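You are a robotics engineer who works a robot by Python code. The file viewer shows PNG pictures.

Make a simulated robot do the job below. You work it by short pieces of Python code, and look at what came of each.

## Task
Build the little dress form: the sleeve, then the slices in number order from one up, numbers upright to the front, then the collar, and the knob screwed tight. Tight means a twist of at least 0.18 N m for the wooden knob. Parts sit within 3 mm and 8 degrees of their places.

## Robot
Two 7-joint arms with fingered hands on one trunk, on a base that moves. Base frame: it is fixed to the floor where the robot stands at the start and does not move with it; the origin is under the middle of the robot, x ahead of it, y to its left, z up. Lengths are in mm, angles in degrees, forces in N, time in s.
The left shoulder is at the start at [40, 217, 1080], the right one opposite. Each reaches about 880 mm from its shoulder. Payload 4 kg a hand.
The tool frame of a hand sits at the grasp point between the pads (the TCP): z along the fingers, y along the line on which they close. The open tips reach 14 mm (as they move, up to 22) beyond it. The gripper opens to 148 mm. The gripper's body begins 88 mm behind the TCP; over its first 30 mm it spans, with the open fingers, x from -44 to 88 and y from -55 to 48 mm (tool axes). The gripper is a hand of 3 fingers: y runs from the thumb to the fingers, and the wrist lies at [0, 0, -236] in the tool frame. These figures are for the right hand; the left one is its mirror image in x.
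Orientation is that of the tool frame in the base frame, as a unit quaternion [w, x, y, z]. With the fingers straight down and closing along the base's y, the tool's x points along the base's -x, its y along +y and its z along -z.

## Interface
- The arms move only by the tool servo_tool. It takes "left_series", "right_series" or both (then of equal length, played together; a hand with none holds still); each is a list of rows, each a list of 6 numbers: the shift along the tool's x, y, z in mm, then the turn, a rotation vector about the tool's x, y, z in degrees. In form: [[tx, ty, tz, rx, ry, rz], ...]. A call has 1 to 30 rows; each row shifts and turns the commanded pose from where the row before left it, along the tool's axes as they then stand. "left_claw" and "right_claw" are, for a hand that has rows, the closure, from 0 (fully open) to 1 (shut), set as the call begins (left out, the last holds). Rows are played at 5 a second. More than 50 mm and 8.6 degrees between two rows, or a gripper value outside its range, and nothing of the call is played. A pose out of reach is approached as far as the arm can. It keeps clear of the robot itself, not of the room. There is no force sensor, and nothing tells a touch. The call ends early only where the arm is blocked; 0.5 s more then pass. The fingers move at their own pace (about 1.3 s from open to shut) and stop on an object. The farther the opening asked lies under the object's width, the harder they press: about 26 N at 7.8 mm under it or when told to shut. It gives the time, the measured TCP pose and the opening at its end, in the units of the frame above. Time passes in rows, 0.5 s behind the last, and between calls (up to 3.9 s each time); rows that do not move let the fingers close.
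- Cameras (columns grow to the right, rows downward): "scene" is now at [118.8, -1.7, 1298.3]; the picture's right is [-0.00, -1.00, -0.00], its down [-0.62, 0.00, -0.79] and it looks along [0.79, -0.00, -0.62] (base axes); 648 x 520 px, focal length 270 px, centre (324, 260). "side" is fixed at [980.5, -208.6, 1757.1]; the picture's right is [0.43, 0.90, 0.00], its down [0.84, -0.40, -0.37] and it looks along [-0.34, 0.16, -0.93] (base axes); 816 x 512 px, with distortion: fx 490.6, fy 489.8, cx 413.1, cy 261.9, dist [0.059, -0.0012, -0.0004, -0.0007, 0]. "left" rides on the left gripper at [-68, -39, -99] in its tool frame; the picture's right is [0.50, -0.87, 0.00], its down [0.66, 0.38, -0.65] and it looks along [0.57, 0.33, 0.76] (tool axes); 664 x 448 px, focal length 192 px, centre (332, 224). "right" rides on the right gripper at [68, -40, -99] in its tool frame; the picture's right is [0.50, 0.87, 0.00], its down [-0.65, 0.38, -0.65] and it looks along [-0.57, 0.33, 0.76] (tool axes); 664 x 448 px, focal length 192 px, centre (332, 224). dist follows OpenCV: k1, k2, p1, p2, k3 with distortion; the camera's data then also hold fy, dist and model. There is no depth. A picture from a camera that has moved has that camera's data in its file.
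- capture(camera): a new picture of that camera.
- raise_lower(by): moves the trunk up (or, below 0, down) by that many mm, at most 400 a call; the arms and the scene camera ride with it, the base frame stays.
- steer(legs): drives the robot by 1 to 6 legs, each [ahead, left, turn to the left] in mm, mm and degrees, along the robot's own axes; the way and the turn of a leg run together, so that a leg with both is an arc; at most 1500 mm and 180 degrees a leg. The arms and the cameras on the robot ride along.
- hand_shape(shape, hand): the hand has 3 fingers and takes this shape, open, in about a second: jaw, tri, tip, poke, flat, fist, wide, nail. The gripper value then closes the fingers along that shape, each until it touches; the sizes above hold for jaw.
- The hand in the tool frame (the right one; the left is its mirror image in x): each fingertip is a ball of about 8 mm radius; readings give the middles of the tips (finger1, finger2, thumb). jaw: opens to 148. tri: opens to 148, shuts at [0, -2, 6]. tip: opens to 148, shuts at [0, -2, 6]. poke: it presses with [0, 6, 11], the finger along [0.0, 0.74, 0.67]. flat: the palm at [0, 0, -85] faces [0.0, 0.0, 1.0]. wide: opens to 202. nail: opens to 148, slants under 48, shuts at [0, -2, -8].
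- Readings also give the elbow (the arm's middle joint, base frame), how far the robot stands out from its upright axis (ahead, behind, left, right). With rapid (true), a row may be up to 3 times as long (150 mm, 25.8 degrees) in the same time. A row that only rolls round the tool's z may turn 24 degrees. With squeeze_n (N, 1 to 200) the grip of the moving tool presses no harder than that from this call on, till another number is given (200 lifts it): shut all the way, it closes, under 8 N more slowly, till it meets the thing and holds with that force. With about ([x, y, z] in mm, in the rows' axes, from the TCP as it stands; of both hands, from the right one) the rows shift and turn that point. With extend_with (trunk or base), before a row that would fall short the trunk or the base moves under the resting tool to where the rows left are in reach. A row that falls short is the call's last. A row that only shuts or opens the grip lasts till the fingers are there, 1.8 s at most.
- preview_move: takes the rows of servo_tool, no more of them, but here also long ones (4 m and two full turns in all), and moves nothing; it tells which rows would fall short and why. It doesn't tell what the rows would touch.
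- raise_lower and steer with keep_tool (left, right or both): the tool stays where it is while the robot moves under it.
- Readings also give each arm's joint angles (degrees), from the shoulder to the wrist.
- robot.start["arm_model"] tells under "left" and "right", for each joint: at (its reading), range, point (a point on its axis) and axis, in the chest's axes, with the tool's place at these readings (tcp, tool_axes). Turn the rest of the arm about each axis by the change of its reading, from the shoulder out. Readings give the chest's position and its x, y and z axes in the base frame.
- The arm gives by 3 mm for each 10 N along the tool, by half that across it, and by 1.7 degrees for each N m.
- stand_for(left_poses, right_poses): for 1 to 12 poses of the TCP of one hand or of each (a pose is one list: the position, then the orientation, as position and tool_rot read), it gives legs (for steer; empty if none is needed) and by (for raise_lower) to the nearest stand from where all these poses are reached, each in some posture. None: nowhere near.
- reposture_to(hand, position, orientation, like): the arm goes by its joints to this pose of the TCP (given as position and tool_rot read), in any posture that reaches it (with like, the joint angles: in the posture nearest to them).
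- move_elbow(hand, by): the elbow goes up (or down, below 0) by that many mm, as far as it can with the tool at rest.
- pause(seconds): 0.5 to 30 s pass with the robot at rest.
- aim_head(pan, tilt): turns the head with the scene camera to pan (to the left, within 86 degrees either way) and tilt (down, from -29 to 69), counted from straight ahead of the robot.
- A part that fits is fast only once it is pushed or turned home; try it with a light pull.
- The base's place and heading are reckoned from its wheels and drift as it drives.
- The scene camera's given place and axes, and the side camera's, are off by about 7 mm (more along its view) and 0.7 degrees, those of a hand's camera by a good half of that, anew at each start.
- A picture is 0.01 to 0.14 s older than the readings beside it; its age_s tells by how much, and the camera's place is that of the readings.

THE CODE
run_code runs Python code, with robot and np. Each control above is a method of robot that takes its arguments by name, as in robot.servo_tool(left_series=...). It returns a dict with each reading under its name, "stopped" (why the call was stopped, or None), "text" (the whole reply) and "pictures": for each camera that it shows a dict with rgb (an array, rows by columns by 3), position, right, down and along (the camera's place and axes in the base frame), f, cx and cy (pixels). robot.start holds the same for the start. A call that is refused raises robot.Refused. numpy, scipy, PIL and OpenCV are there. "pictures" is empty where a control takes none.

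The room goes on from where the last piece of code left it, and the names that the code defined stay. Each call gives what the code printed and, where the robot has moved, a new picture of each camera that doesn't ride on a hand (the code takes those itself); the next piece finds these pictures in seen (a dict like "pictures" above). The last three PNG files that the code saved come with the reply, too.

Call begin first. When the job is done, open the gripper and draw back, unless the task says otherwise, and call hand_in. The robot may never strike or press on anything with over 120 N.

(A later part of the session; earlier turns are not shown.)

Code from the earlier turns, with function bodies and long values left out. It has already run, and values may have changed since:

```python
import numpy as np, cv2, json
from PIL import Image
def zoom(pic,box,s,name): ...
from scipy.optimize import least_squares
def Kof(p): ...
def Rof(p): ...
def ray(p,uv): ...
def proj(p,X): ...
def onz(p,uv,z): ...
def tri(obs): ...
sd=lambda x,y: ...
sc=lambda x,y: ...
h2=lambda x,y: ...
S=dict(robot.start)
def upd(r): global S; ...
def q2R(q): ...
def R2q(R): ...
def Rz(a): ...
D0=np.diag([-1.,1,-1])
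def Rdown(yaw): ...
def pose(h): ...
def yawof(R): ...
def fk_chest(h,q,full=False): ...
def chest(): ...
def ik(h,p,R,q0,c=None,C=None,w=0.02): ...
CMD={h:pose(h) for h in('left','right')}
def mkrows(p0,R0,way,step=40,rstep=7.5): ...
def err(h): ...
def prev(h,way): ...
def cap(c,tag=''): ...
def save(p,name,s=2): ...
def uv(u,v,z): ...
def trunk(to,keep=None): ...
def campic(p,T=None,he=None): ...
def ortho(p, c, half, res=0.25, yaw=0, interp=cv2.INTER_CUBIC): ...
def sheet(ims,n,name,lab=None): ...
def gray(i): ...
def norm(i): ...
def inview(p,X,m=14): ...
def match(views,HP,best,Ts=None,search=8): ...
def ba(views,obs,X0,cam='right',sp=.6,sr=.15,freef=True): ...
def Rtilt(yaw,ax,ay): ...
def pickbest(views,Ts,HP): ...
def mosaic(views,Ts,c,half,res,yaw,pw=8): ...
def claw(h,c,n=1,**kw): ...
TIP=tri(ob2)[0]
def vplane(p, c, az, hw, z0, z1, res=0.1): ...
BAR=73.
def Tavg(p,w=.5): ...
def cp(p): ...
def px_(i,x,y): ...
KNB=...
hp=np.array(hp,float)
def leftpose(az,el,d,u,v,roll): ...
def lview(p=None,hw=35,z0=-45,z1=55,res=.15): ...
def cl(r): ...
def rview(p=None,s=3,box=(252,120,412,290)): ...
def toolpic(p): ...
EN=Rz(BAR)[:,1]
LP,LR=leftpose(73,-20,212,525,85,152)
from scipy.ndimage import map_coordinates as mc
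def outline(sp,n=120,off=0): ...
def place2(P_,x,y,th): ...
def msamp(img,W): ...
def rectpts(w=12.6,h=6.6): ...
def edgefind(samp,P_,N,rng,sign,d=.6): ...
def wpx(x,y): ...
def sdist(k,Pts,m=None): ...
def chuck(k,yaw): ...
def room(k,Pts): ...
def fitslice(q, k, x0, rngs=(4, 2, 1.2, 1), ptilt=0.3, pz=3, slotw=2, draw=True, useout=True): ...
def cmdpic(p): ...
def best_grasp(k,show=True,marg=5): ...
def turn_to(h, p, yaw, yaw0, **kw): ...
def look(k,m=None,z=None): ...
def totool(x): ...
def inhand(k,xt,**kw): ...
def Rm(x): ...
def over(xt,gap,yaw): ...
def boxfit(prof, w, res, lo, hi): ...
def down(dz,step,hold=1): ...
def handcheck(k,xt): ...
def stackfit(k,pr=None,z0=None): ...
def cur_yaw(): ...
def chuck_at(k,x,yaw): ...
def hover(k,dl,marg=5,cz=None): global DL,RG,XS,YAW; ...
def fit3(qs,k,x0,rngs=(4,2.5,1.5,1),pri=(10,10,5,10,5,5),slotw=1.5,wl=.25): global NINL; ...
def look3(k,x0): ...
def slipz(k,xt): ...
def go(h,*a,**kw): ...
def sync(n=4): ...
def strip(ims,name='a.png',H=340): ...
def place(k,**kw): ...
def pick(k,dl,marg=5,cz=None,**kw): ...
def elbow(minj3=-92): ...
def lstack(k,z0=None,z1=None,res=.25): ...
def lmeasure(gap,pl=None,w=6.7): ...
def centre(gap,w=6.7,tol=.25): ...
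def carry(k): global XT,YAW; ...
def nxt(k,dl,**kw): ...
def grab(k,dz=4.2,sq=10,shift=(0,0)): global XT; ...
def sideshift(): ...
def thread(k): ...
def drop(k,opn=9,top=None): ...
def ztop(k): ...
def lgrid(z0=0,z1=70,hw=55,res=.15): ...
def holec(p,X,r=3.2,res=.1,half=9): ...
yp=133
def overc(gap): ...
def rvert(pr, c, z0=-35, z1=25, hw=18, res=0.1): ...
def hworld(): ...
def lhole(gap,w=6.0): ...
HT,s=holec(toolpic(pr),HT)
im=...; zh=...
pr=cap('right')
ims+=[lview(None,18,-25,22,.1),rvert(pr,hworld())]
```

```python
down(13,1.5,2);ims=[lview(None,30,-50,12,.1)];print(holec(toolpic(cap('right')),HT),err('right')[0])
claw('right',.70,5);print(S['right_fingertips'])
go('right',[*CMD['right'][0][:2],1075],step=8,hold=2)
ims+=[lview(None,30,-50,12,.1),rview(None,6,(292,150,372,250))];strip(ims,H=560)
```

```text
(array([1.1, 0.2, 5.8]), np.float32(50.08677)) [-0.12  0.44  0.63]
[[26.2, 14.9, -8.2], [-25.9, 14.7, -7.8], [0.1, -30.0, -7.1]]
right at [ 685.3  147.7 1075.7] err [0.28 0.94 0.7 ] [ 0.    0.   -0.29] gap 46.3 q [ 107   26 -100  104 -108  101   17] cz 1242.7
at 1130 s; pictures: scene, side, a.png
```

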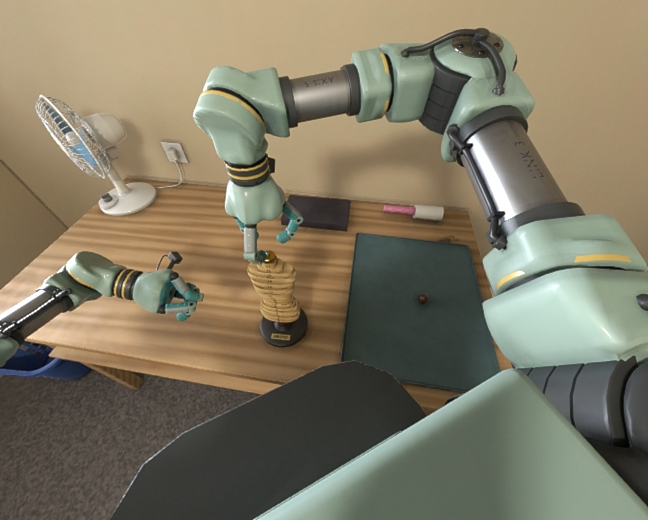

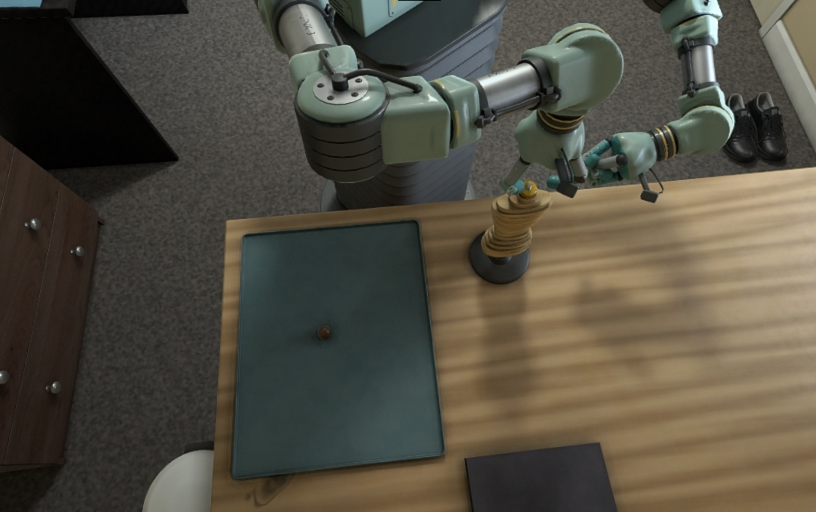

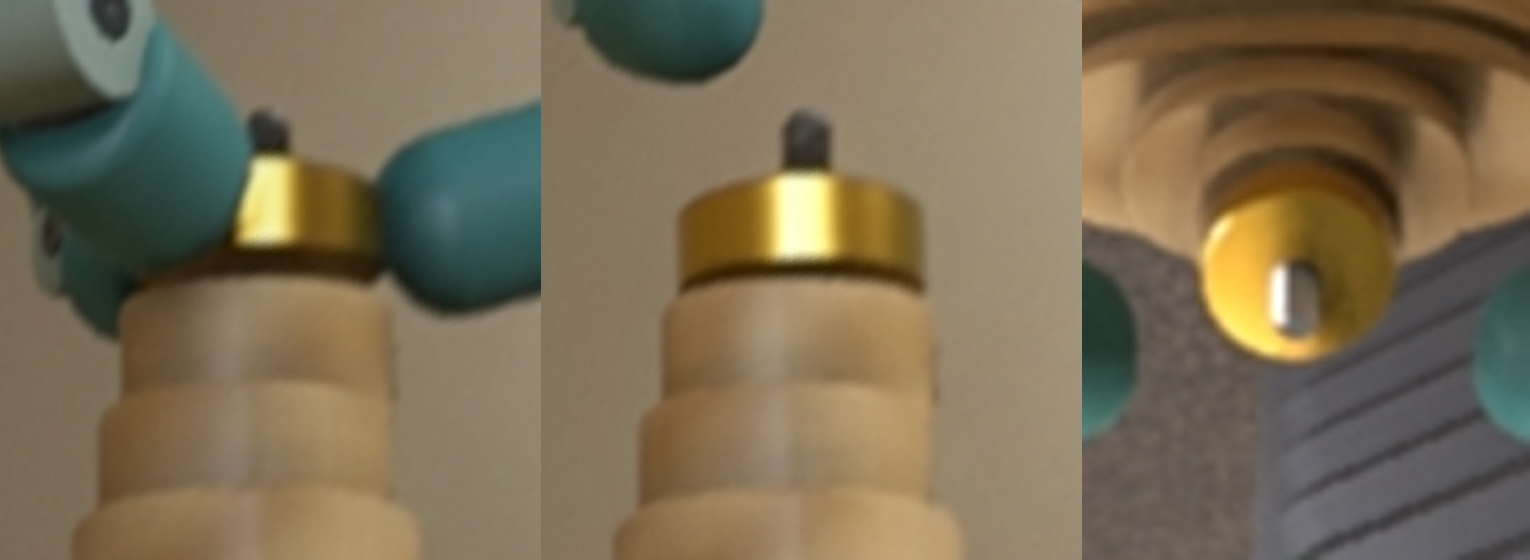

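```python
go('right',[*CMD['right'][0][:2],1110],step=15,quiet=True)
upd(robot.hand_shape(shape='jaw',hand='right'))
go('right',[660,20,1110],110,quiet=True,claw=cl(30));elbow();sync()
go('right',[*KNB[:2],800],110,via=[([670,-150,950],110),([*KNB[:2],860],110)],step=30,hold=2);YAW=110
def ballfit(q,c,R=13.,rng=3):
    I=cv2.GaussianBlur(q['rgb'].astype(np.float32),(0,0),.6);o=q['position'];c=np.array(c,float)
    for rg in (rng,1.5):
        v=c-o;d=np.linalg.norm(v);v/=d;a=np.cross(v,[0,0,1]);a/=np.linalg.norm(a);b=np.cross(a,v)
        t=np.linspace(0,2*np.pi,72,endpoint=False);E=np.cos(t)[:,None]*a+np.sin(t)[:,None]*b;s=np.arange(-rg,rg,.05)
        def sm(e):
            u=proj(q,(c+(R+s[None,:,None]+e)*E[:,None]).reshape(-1,3)).reshape(72,-1,2)
            w=np.stack([mc(I[...,k],[u[...,1],u[...,0]],order=1) for k in range(3)],-1);return (w[...,0]-w[...,1])/(w[...,0]+w[...,1]+15)
        g=sm(-.6)-sm(.6);r=R+s[g.argmax(1)];ok=g.max(1)>.03
        x=least_squares(lambda z:(z[0]*np.cos(t)+z[1]*np.sin(t)+z[2]-r)[ok],[0,0,R],loss='cauchy',f_scale=.25).x
        c=c+x[0]*a+x[1]*b;Ra=x[2]
    return c,Ra,ok.sum()
def atz(q,c,z): o=q['position'];return o+(c-o)*(z-o[2])/(c[2]-o[2])
p=cap('right');q=cmdpic(p);c,Ra,n=ballfit(q,KNB);c=atz(q,c,763.6);print(c,Ra,n)
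go('right',[*c[:2],782],step=6,hold=2)
p=cap('right');q=cmdpic(p);c,Ra,n=ballfit(q,c);c=atz(q,c,763.6);print(c,Ra,n);KC=c
Image.fromarray(rview(p,5,(272,140,392,270))).save('a.png')
```

```text
right at [ 688.9 -262.6  800.2] err [ 0.54 -0.07  0.2 ] [ 0.09 -0.07 -0.21] gap 44.0 q [  80   75 -119  100 -118   62    8] cz 1245.6
[ 687.28 -263.06  763.6 ] 14.14146793746123 72
right at [ 687.6 -262.5  780.9] err [ 0.32  0.56 -1.1 ] [ 0.09 -0.07 -0.21] gap 44.0 q [  77   73 -119   98 -118   58   10] cz 1245.6
[ 686.32 -261.99  763.6 ] 13.8559140484831 68
at 1141 s; pictures: scene, side, a.png
```

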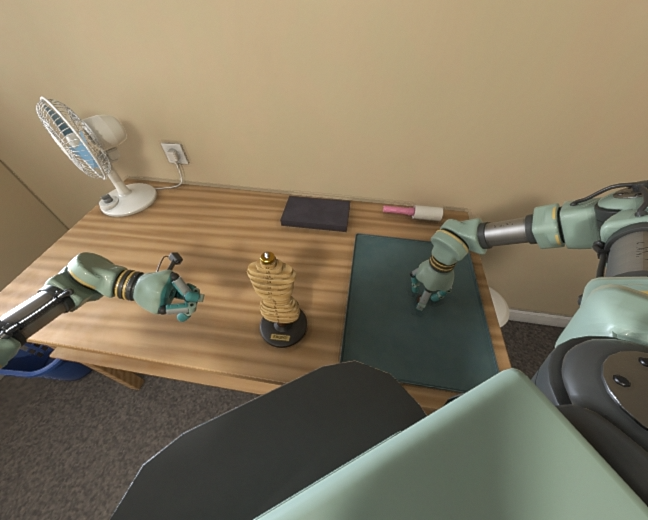

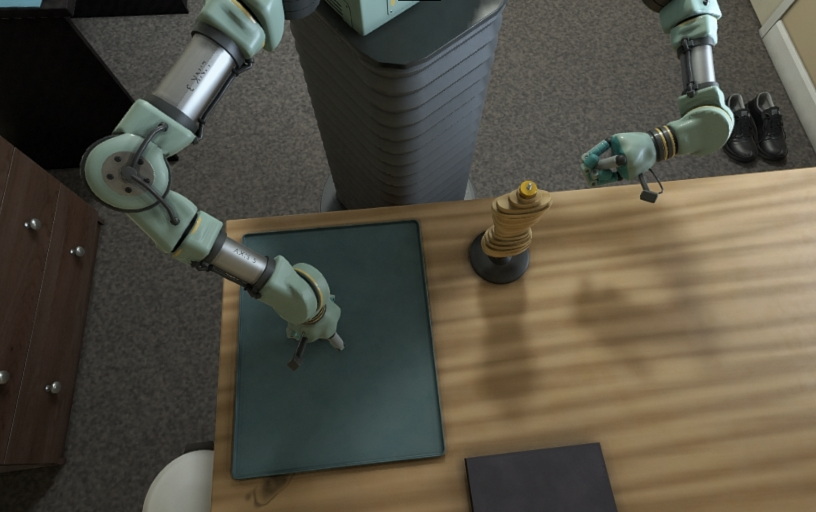

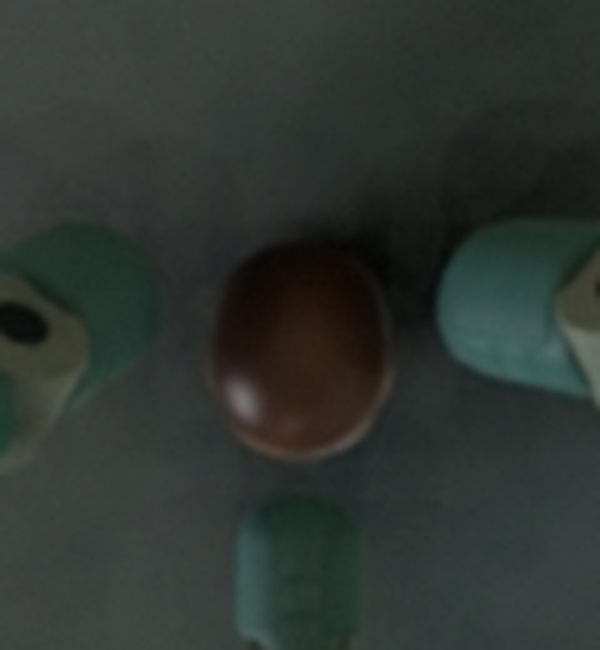

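```python
q1,c1=q,c
go('right',[*c[:2],782],30,hold=2);YAW=30
p=cap('right');q2=cmdpic(p);c2,Ra,n=ballfit(q2,c);X,e=tri([(q1,proj(q1,c1)),(q2,proj(q2,c2))]);print(X,e,Ra)
Image.fromarray(vplane(q2,[X[0],X[1],750],30+120,22,-15,45,.1)).save('b.png')
c3=atz(q2,c2,X[2]);print(c3)
go('right',[*c3[:2],771.5],step=3,hold=2)
p=cap('right');print(atz(toolpic(p),ballfit(toolpic(p),[0,0,-7])[0],X[2]-771.5));a=rview(p,5,(272,160,392,280))
claw('right',1,9,squeeze_n=6);print(S['right_finger_gap'],S['right_fingertips']);b=rview(None,5,(272,160,392,280))
go('right',CMD['right'][0]+[0,0,30],step=8,hold=2);c_=rview(None,5,(272,160,392,280))
strip([a,b,c_],H=450)
```

```text
right at [ 686.9 -263.4  782.3] err [ 0.58 -1.41  0.3 ] [-0.14  0.08 -0.09] gap 44.0 q [  69   74 -109   98 -120   62   88] cz 1245.8
[ 688.28 -263.68  767.01] [array([-0.,  0.]), array([-0., -0.])] 13.767089531247635
[ 688.28 -263.67  767.01]
right at [ 689.  -263.9  770.6] err [ 0.72 -0.23 -0.9 ] [-0.14  0.08 -0.09] gap 44.0 q [  68   73 -109   96 -119   60   88] cz 1245.8
[-0.36  1.15 -4.49]
23.3 [[16.2, 9.0, 5.8], [-16.1, 9.3, 6.2], [0.1, -20.3, 6.1]]
right at [ 688.8 -263.9  801.2] err [ 0.52 -0.23 -0.3 ] [-0.14  0.08 -0.09] gap 23.8 q [  71   76 -108  100 -120   66   86] cz 1245.8
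at 1151 s; pictures: scene, side, b.png, a.png
```

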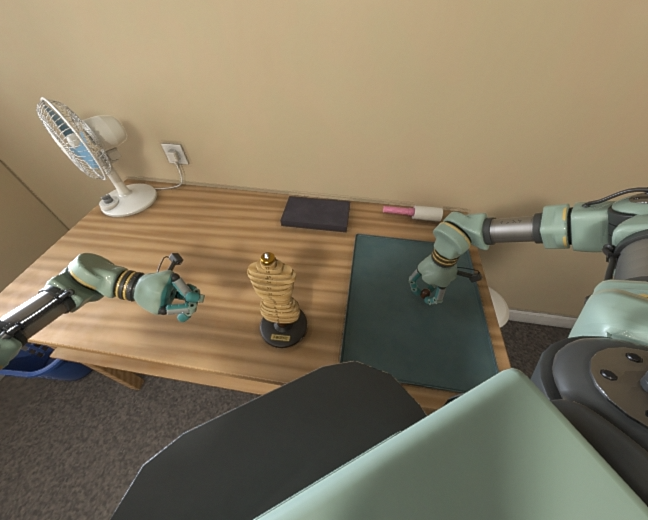

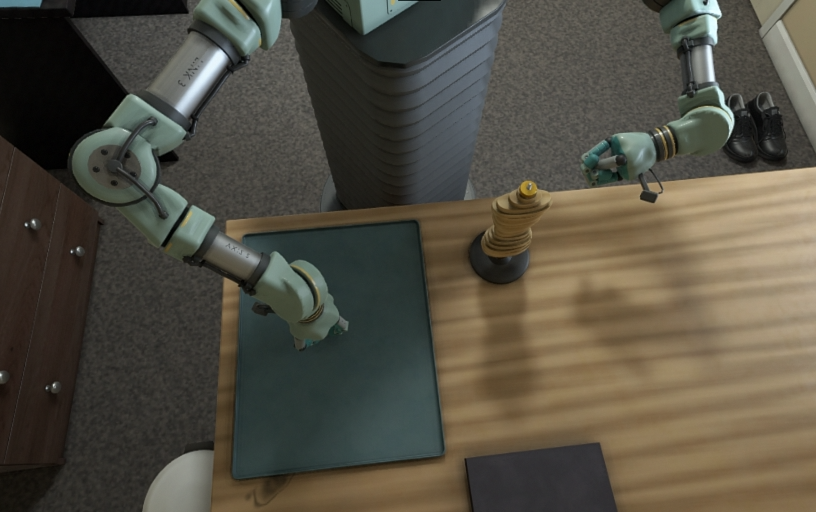

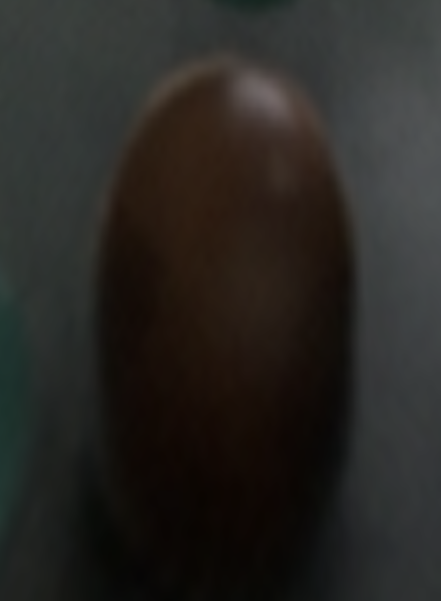

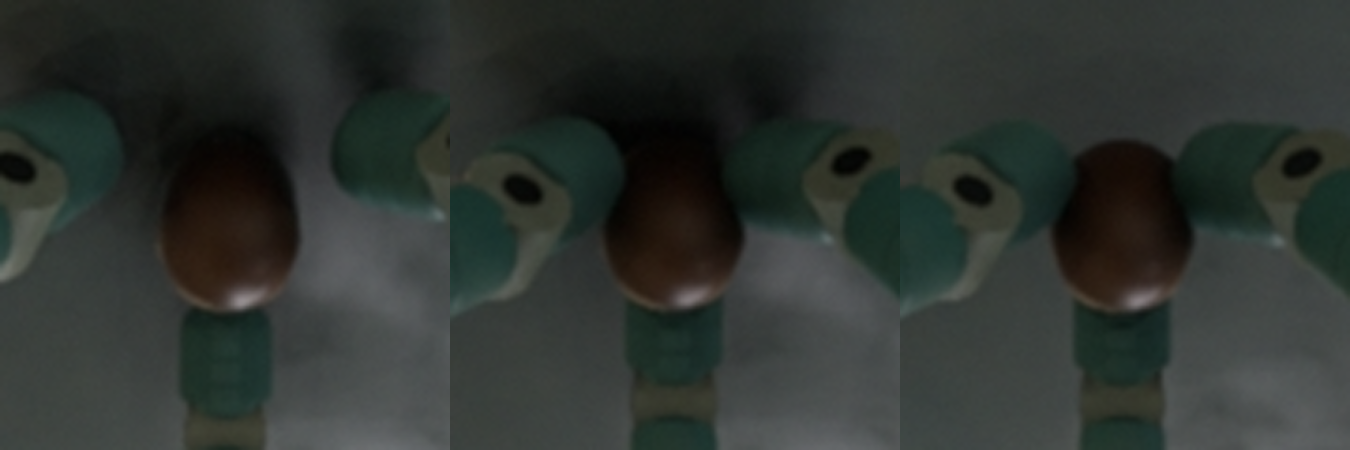

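```python
go('right',[650,-20,1115],73,via=[([688,-263,860],30),([650,-120,1000],50)],step=20,hold=1,quiet=True)
go('right',[*TIP[:2],1115],step=20,hold=1,quiet=True)
go('right',[*TIP[:2],1086],step=8,hold=2,quiet=True);sync(3);go('right',[*TIP[:2],1086],hold=2);YAW=73
ims=[];KV=[]
for y in (73,133,193,253):
    turn_to('right',CMD['right'][0],y,YAW,hold=2,quiet=True);YAW=y
    pl=cap('left');KV.append((pl,cap('right')));ims.append(lview(pl,22,-12,50,.1));print(y,err('right')[0],S['right_joint angles'][6])
strip(ims,H=560)
```

```text
right at [ 686.5  147.2 1087.6] err [ 0.92 -0.72  1.6 ] [ 0.02 -0.41 -0.09] gap 24.1 q [ 105   26  -95  104 -111  107   75] cz 1241.8
73 [ 0.92 -0.72  1.6 ] 75.3
133 [0.52 0.18 0.5 ] 17.0
193 [0.82 0.28 0.5 ] -42.5
253 [1.02 0.38 0.7 ] -101.7
at 1172 s; pictures: scene, side, a.png
```

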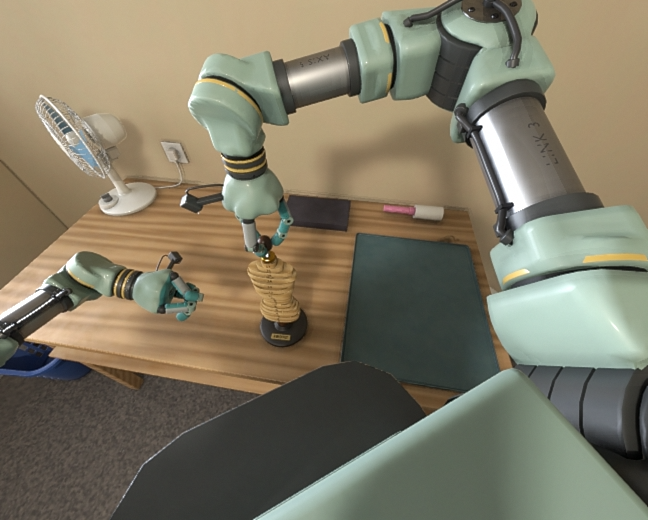

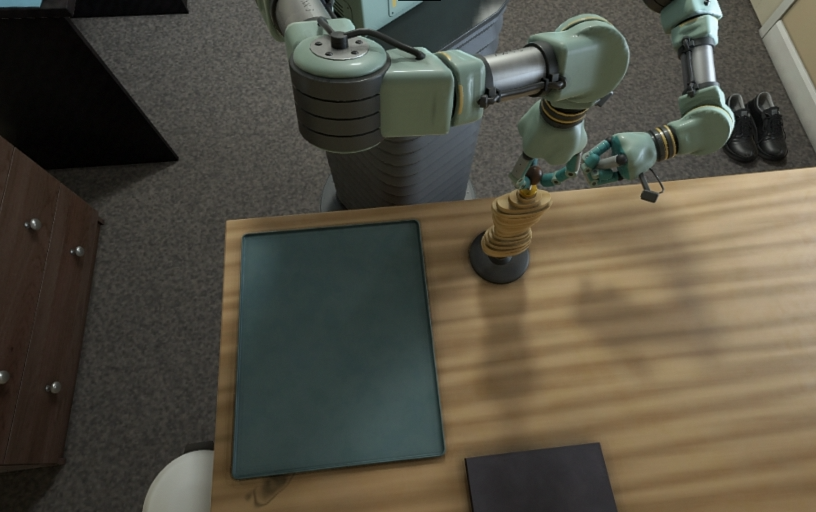

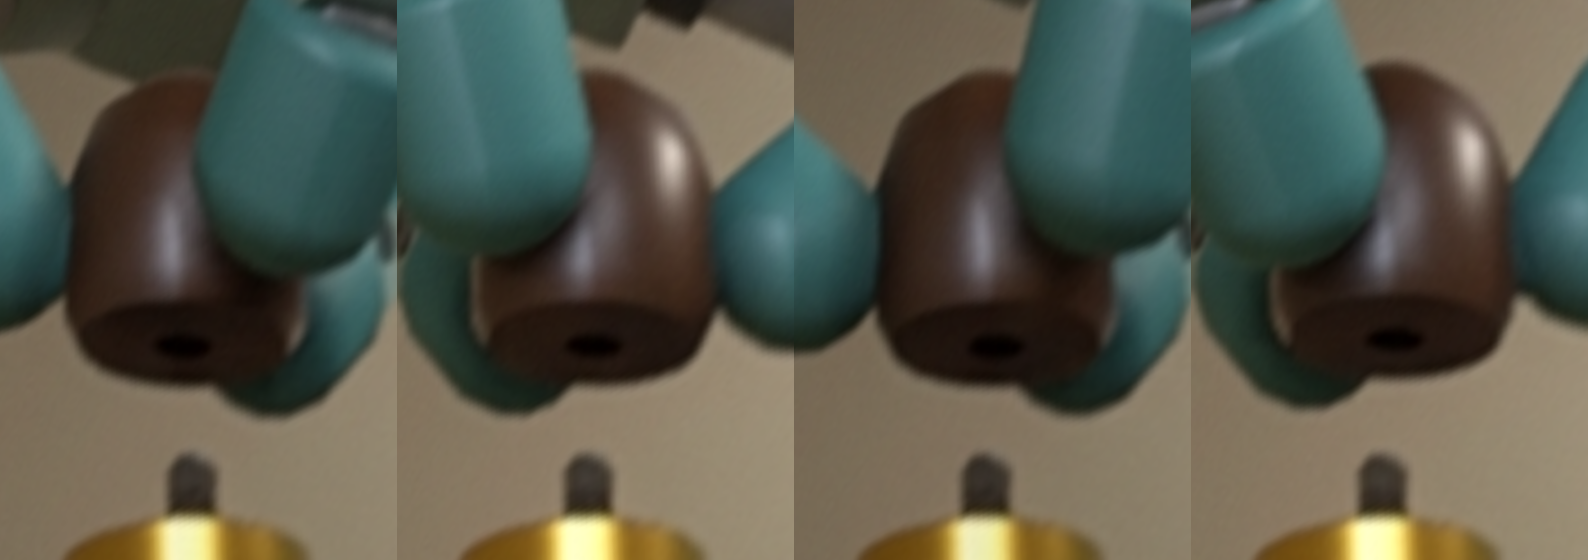

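```python
HT=np.array([.75,-1.05,-19.5])
AX=np.array([TIP[0],TIP[1],0])-EN*.15
def kpose(yaw,z): return np.r_[(AX-Rz(yaw)@HT)[:2],z]
turn_to('right',kpose(310,1086),310,YAW,hold=1);YAW=310
go('right',kpose(310,1078.5),step=2,hold=2)
def kview():
    a=lview(None,20,-22,32,.1);cv2.line(a,(200,0),(200,10),(255,0,0),1)
    return [a,rvert(cap('right'),hworld(),-50,45,22,.15)]
strip(kview(),H=640)
```

```text
right at [ 685.9  149.3 1085.5] err [-0.14  0.17 -0.5 ] [ 0.26  0.01 -0.05] gap 23.7 q [ 114   24 -109  103  -97   92 -159] cz 1241.8
right at [ 686.3  147.  1079.1] err [ 0.26 -2.13  0.6 ] [ 0.15  0.06 -0.31] gap 23.7 q [ 114   24 -109  104  -98   91 -158] cz 1241.8
at 1176 s; pictures: scene, side, a.png
```

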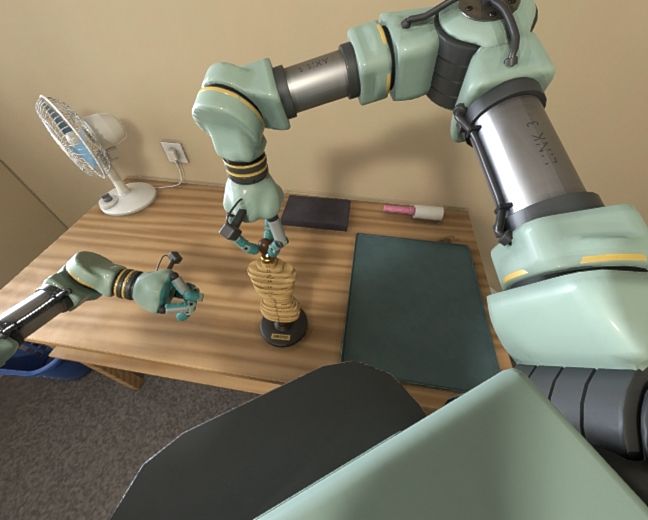

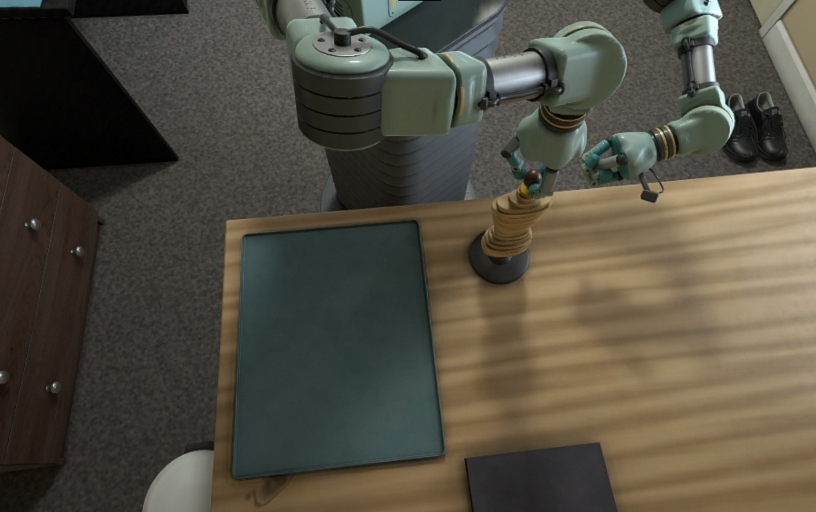

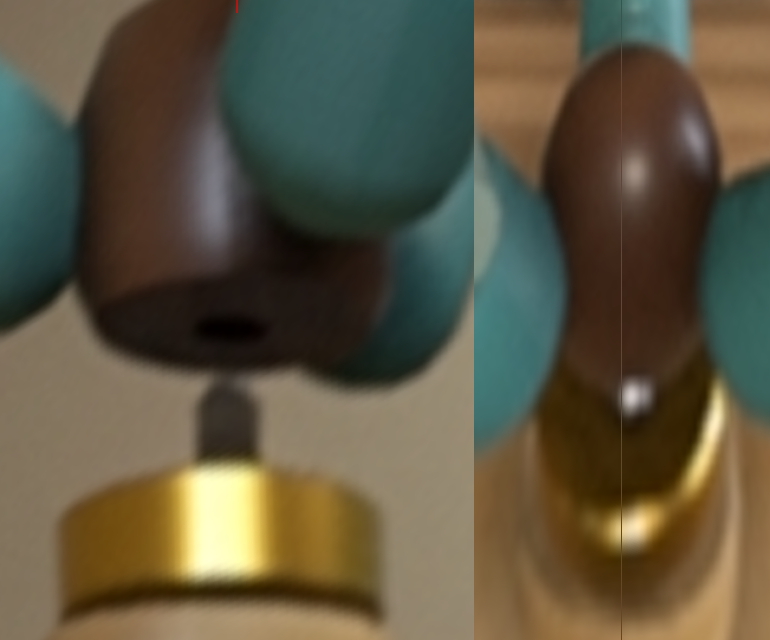

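```python
def kv(): 
    im=lview(None,20,-22,26,.1)
    for z in (5,0,-5,-10): cv2.line(im,(0,int((26-z)*10)),(40,int((26-z)*10)),(255,0,0),1)
    return im
ims=[]
for z in (1075.5,1074,1072.5,1071):
    go('right',kpose(310,z),step=.75,hold=2,quiet=True);ims.append(kv());print(z,pose('right')[0],np.array(S['right_fingertips'])[:,2])
strip(ims,H=480)
```

```text
1075.5 [ 685.5  149.2 1075.7] [6.7 6.2 5.2]
1074 [ 685.7  149.4 1074.1] [6.7 6.2 5.2]
1072.5 [ 685.1  148.9 1072.6] [6.7 6.2 5.1]
1071 [ 686.8  149.6 1070.8] [6.7 6.2 5.1]
at 1182 s; pictures: scene, side, a.png
```

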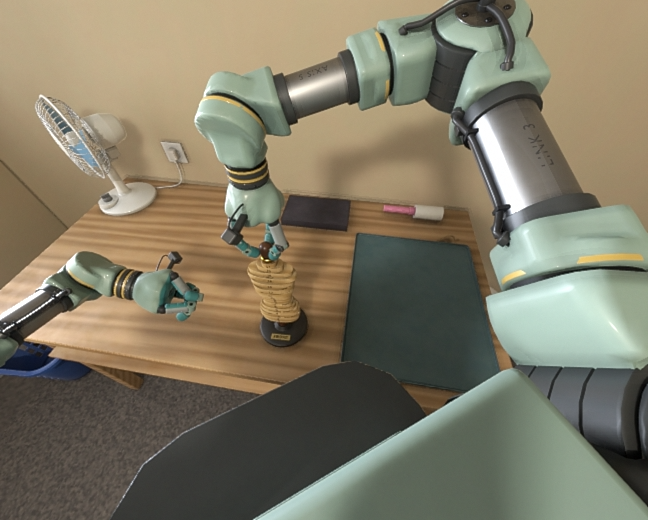

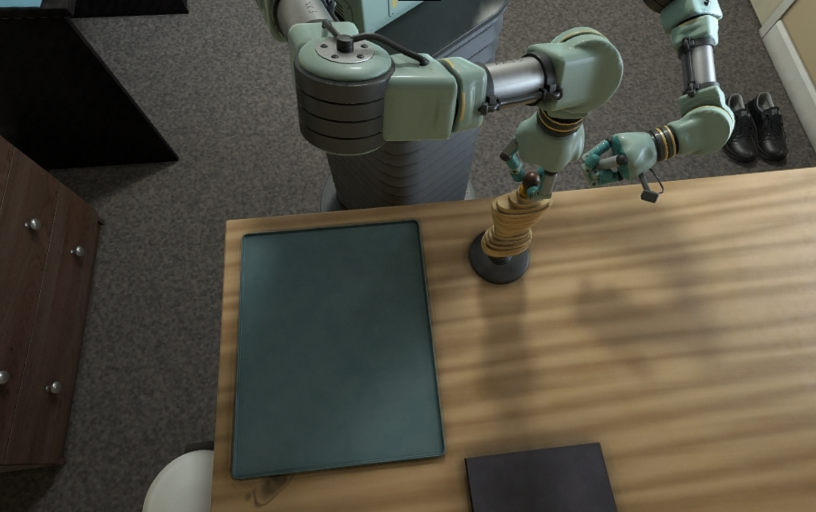

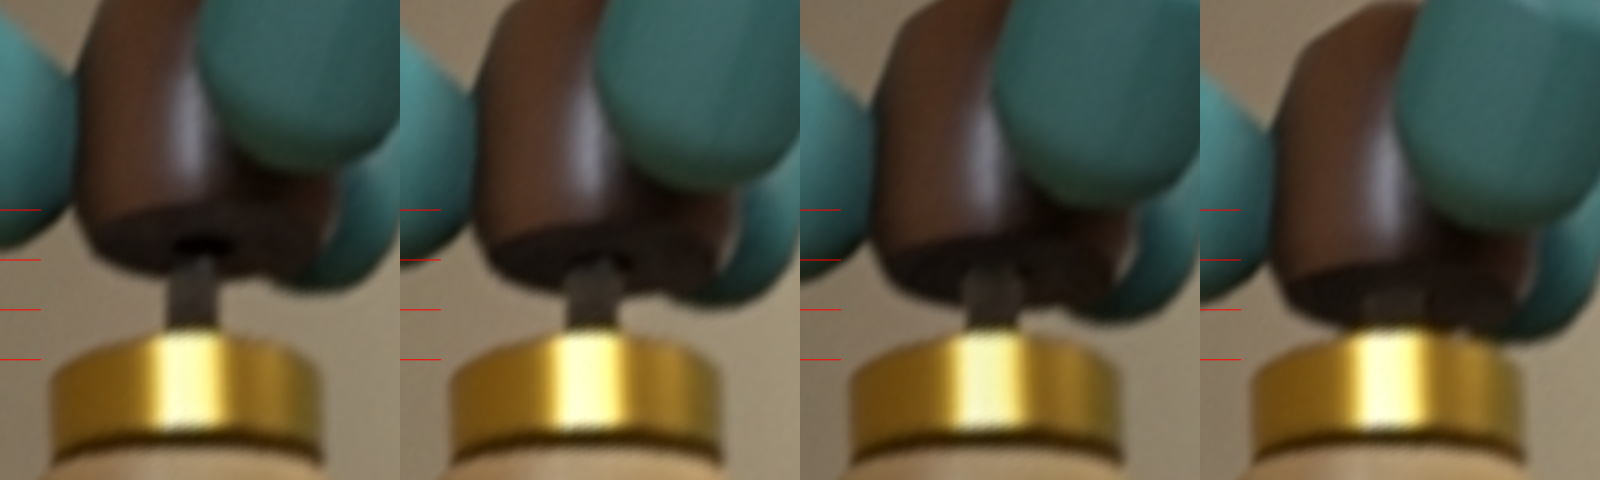

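```python
def kz(pl=None):
    pl=pl or cap('left');I=vplane(cp(pl),TIP,BAR+90,20,-22,26,.1).astype(np.float32)
    # collar's top edge (bright gold), then the lower edge of the knob's wall above it
    g=I[:,170:215,0].mean(1)-I[:,170:215,2].mean(1)*.5;d=g[6:]-g[:-6];i=260+d[260:380].argmax()+3;zc=26-i*.1
    r=I[:,125:155,0].mean(1);d=r[:-8]-r[8:];j=150+d[150:i-4].argmax()+4;zk=26-j*.1
    return zk-zc,zc,zk
ims=[];print(kz())
for z in (1070,1069,1068,1067,1066):
    go('right',kpose(310,z),step=.5,hold=2,quiet=True);pl=cap('left');g=kz(pl);ims.append(lview(pl,20,-22,26,.1));print(z,np.round(g,2),pose('right')[0],np.array(S['right_fingertips'])[:,2])
    if z==1070: g0=g[0]
    if g[0]-(g0-(1070-z)*1.05)>1.4: break
strip(ims,H=400)
```

```text
(np.float64(6.600000000000001), np.float64(-7.200000000000003), np.float64(-0.6000000000000014))
1070 [ 6.3 -7.2 -0.9] [ 687.   149.6 1070.5] [6.7 6.2 5.1]
1069 [ 4.7 -7.1 -2.4] [ 686.6  148.3 1069. ] [6.7 6.2 5.1]
1068 [ 4.5 -7.2 -2.7] [ 686.2  149.7 1069. ] [5.5 6.2 5. ]
1067 [ 2.5 -7.1 -4.6] [ 687.1  149.3 1065.2] [5.5 6.2 5. ]
1066 [ 2.5 -7.1 -4.6] [ 686.8  149.2 1065. ] [5.5 6.2 5. ]
at 1189 s; pictures: scene, side, a.png
```

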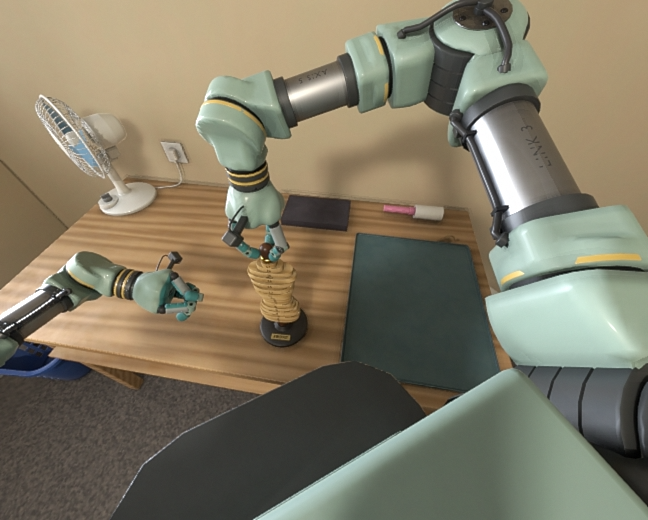

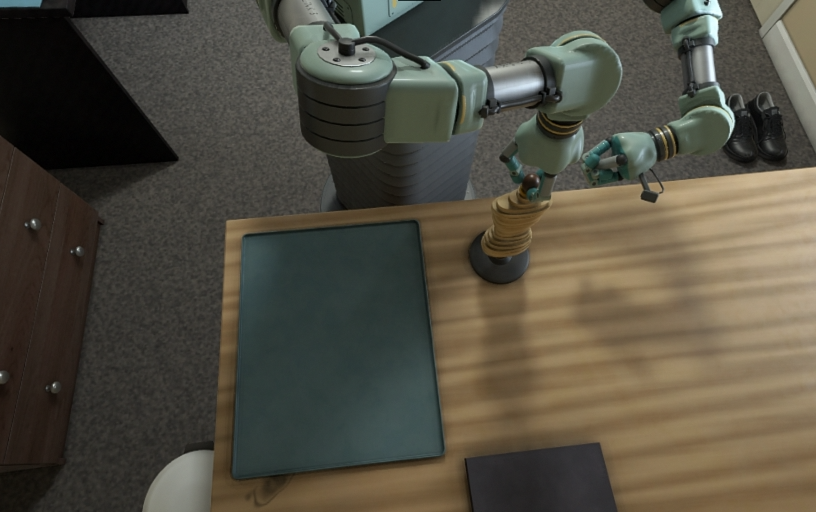

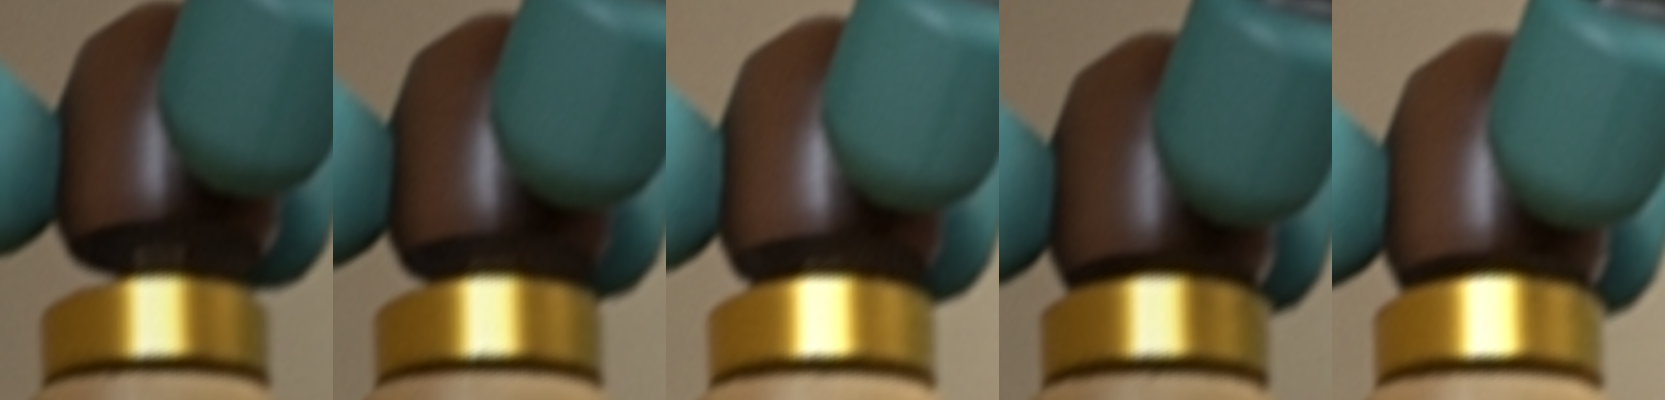

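```python
LP0,LR0=LP,LR
LP=LP0+[0,0,61];W=LP+hp@LR.T;print(np.linalg.norm(W[:,:2]-TIP[:2],axis=1).min(),W[:,2].max())
CMD['left']=(CMD['left'][0]+err('left')[0]*.5,CMD['left'][1])
go('left',LP,LR,step=10,hold=2)
pl=cap('left');print(cp(pl)['position']-TIP)
strip([lview(pl,25,-40,22,.1),lview(pl,60,-310,30,.5)],H=620)
```

```text
109.07273592929896 1120.4138782963132
left at [ 657.5  273.2 1014.4] err [ 0.54 -0.24  0.25] [ 0.3  -0.03 -0.26] gap 0.0 q [ 71  34 -83  74 -59  91 -90] cz 1241.7
[ 58.51 190.39 -11.39]
at 1192 s; pictures: scene, side, a.png
```

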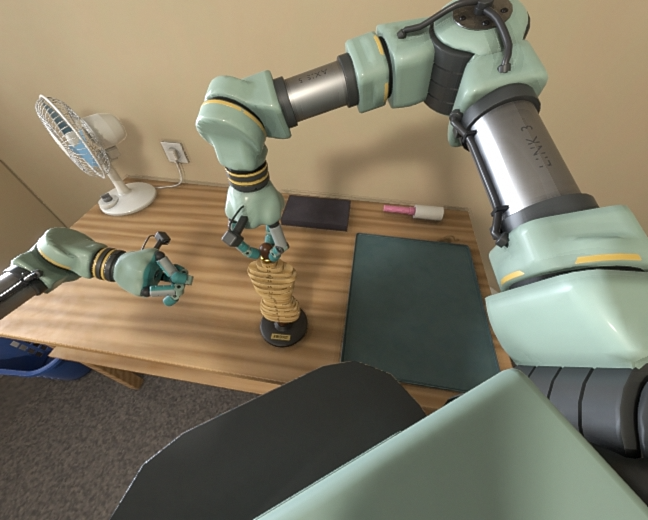

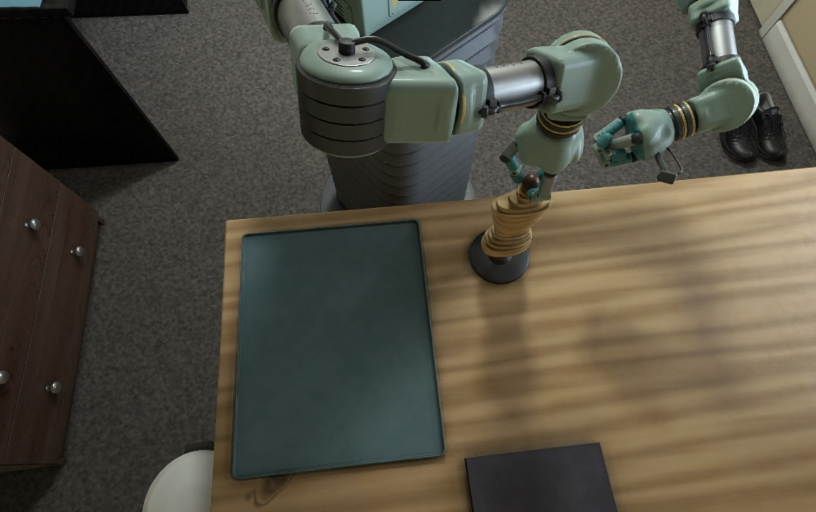

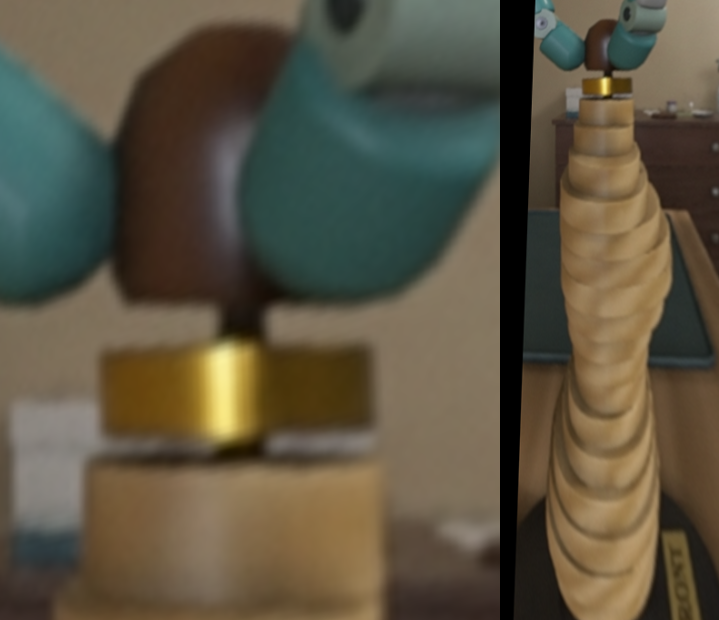

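```python
def gaps(pl=None):
    pl=pl or cap('left');I=vplane(cp(pl),TIP,BAR+90,25,-40,22,.1).astype(np.float32);o=[]
    for a,b in((150,200),(290,330)):
        c=I[:,a:b].mean(1);bl=c[:,2];d=bl[6:]-bl[:-6]
        i=315+(-d[315:400]).argmax();j=270+d[270:i-1].argmax();o.append(round((i-j)*.1,1))
    return o,I.astype(np.uint8)[120:560,60:440]
def screw(y1,dz,n=None,rstep=7.5):
    global YAW
    y0=YAW;z0=CMD['right'][0][2];n=int(np.ceil(abs(y1-y0)/rstep))
    way=[(kpose(y0+(y1-y0)*i/n,z0-dz*i/n),y0+(y1-y0)*i/n) for i in range(1,n+1)]
    go('right',*way[-1],via=way[:-1],rstep=8,hold=2,quiet=True);YAW=y1
    print(f'  yaw {y1} z {CMD["right"][0][2]:.1f} err',*err('right'),'J7',S['right_joint angles'][6],S['right_fingertips'])
go('right',kpose(310,1064.8),step=.6,hold=2,quiet=True)
g,im=gaps();ims=[im];print(g)
for y in (250,130,10):
    screw(y,.35*(YAW-y)/120);g,im=gaps();ims.append(im);print(g)
strip(ims,H=400)
```

```text
[np.float64(3.9), np.float64(3.8)]
  yaw 250 z 1064.6 err [-1.56 -0.22  0.47] [ 0.23 -0.12  0.05] J7 -97.1 [[16.0, 8.7, 5.4], [-15.9, 7.2, 6.3], [0.3, -20.3, 5.0]]
[np.float64(3.4), np.float64(3.9)]
  yaw 130 z 1064.3 err [-0.6   0.97  1.12] [-0.1   0.05 -0.31] J7 20.7 [[15.9, 7.7, 5.7], [-15.9, 7.2, 6.3], [0.2, -20.1, 5.9]]
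[np.float64(3.5), np.float64(3.6)]
  yaw 10 z 1063.9 err [-0.1  -1.68  1.57] [-0.11 -0.01 -0.36] J7 135.6 [[16.7, 9.1, 6.2], [-16.2, 8.8, 6.1], [-0.4, -20.0, 4.8]]
[np.float64(3.3), np.float64(3.2)]
at 1204 s; pictures: scene, side, a.png
```

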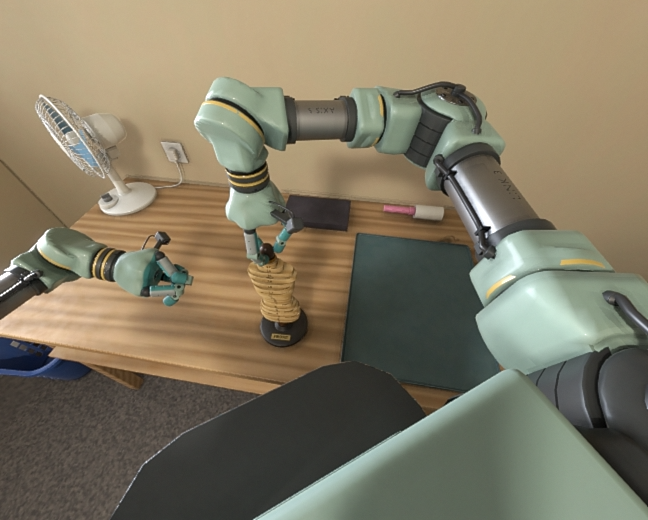

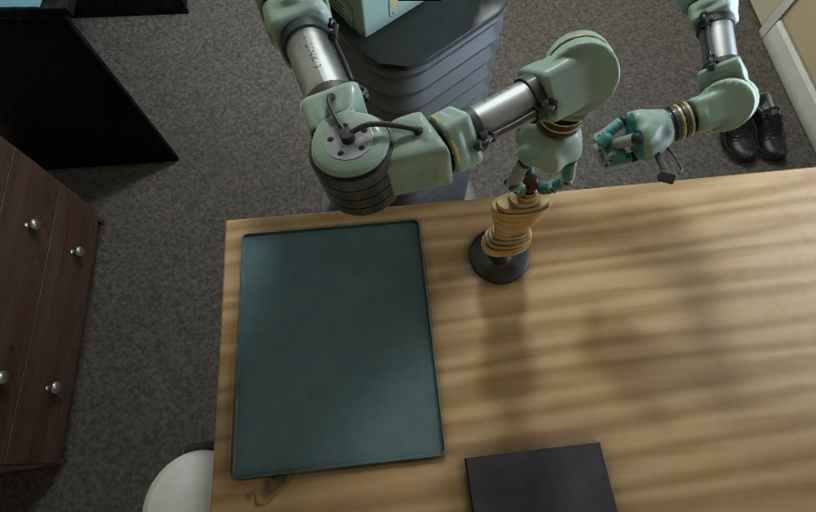

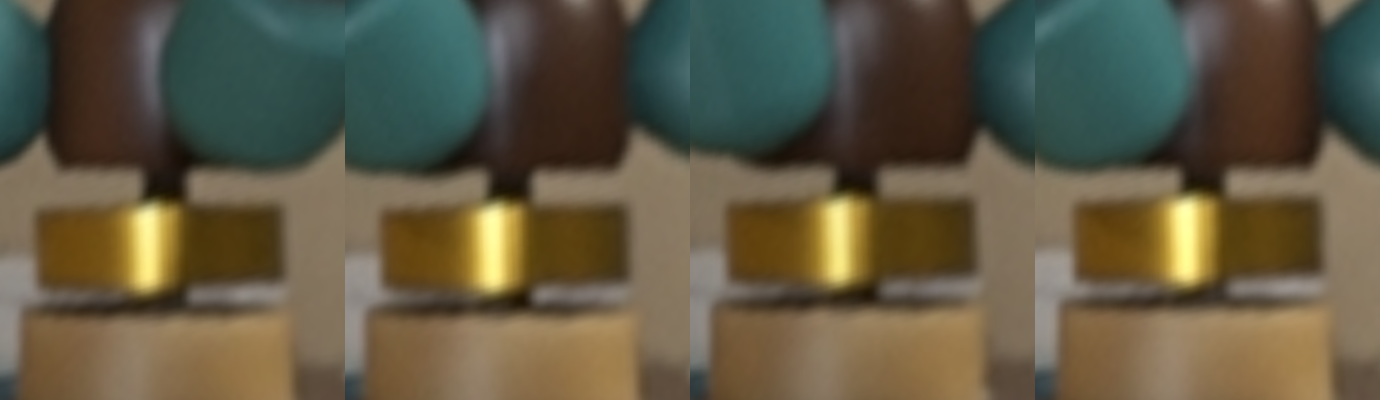

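```python
def regrip(y,z,sq=6):
    global YAW
    claw('right',cl(29),3)
    p0=CMD['right'][0];n=int(np.ceil(abs(y-YAW)/22))
    if n:
        upd(robot.servo_tool(right_series=[[0,0,0,0,0,-(y-YAW)/n]]*n+[[0.]*6]));CMD['right']=(p0,Rdown(y));YAW=y
    go('right',kpose(y,z),y,step=2,hold=1,quiet=True)
    claw('right',1,8,squeeze_n=sq);print('  regrip',S['right_finger_gap'],S['right_fingertips'],np.round(S['right_joint angles']),err('right')[0])
gp=3.25;ims=[]
for i in range(3):
    regrip(305,1063+gp)
    screw(5,.8);g,im=gaps();ims.append(im);print(g);gp=min(gp-.5,float(np.mean(g)))
strip(ims,H=400)
```

```text
regrip 23.3 [[16.0, 9.0, 5.7], [-16.9, 9.4, 5.4], [-0.7, -19.8, 6.9]] [ 113.   24. -110.  104.  -98.   90. -152.] [0.05 0.31 1.05]
  yaw 5 z 1065.5 err [-1.18  0.14  1.15] [-0.23  0.1  -0.07] J7 140.6 [[15.6, 7.6, 6.6], [-16.9, 10.4, 5.3], [1.0, -18.9, 4.8]]
[np.float64(2.5), np.float64(2.3)]
  regrip 19.1 [[16.2, 10.4, 6.4], [-16.9, 9.9, 6.2], [0.5, -18.2, 7.4]] [ 113.   24. -110.  104.  -98.   89. -152.] [-0.45 -2.29  2.1 ]
  yaw 5 z 1064.6 err [ 0.12 -2.26  1.4 ] [-0.34 -0.13 -0.19] J7 141.3 [[15.9, 8.9, 6.3], [-18.6, 8.9, 6.4], [-0.2, -17.0, 6.0]]
[np.float64(1.9), np.float64(1.8)]
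  regrip 21.0 [[16.1, 10.2, 6.6], [-17.3, 9.7, 6.1], [0.1, -18.8, 6.2]] [ 113.   24. -111.  104.  -98.   89. -152.] [-0.35  0.01  2.55]
  yaw 5 z 1064.0 err [2.52 0.54 2.15] [-0.11 -0.12 -0.19] J7 141.2 [[17.4, 9.9, 6.3], [-17.4, 9.7, 6.0], [0.0, -18.4, 6.3]]
[np.float64(1.6), np.float64(1.6)]
at 1262 s; pictures: scene, side, a.png
```

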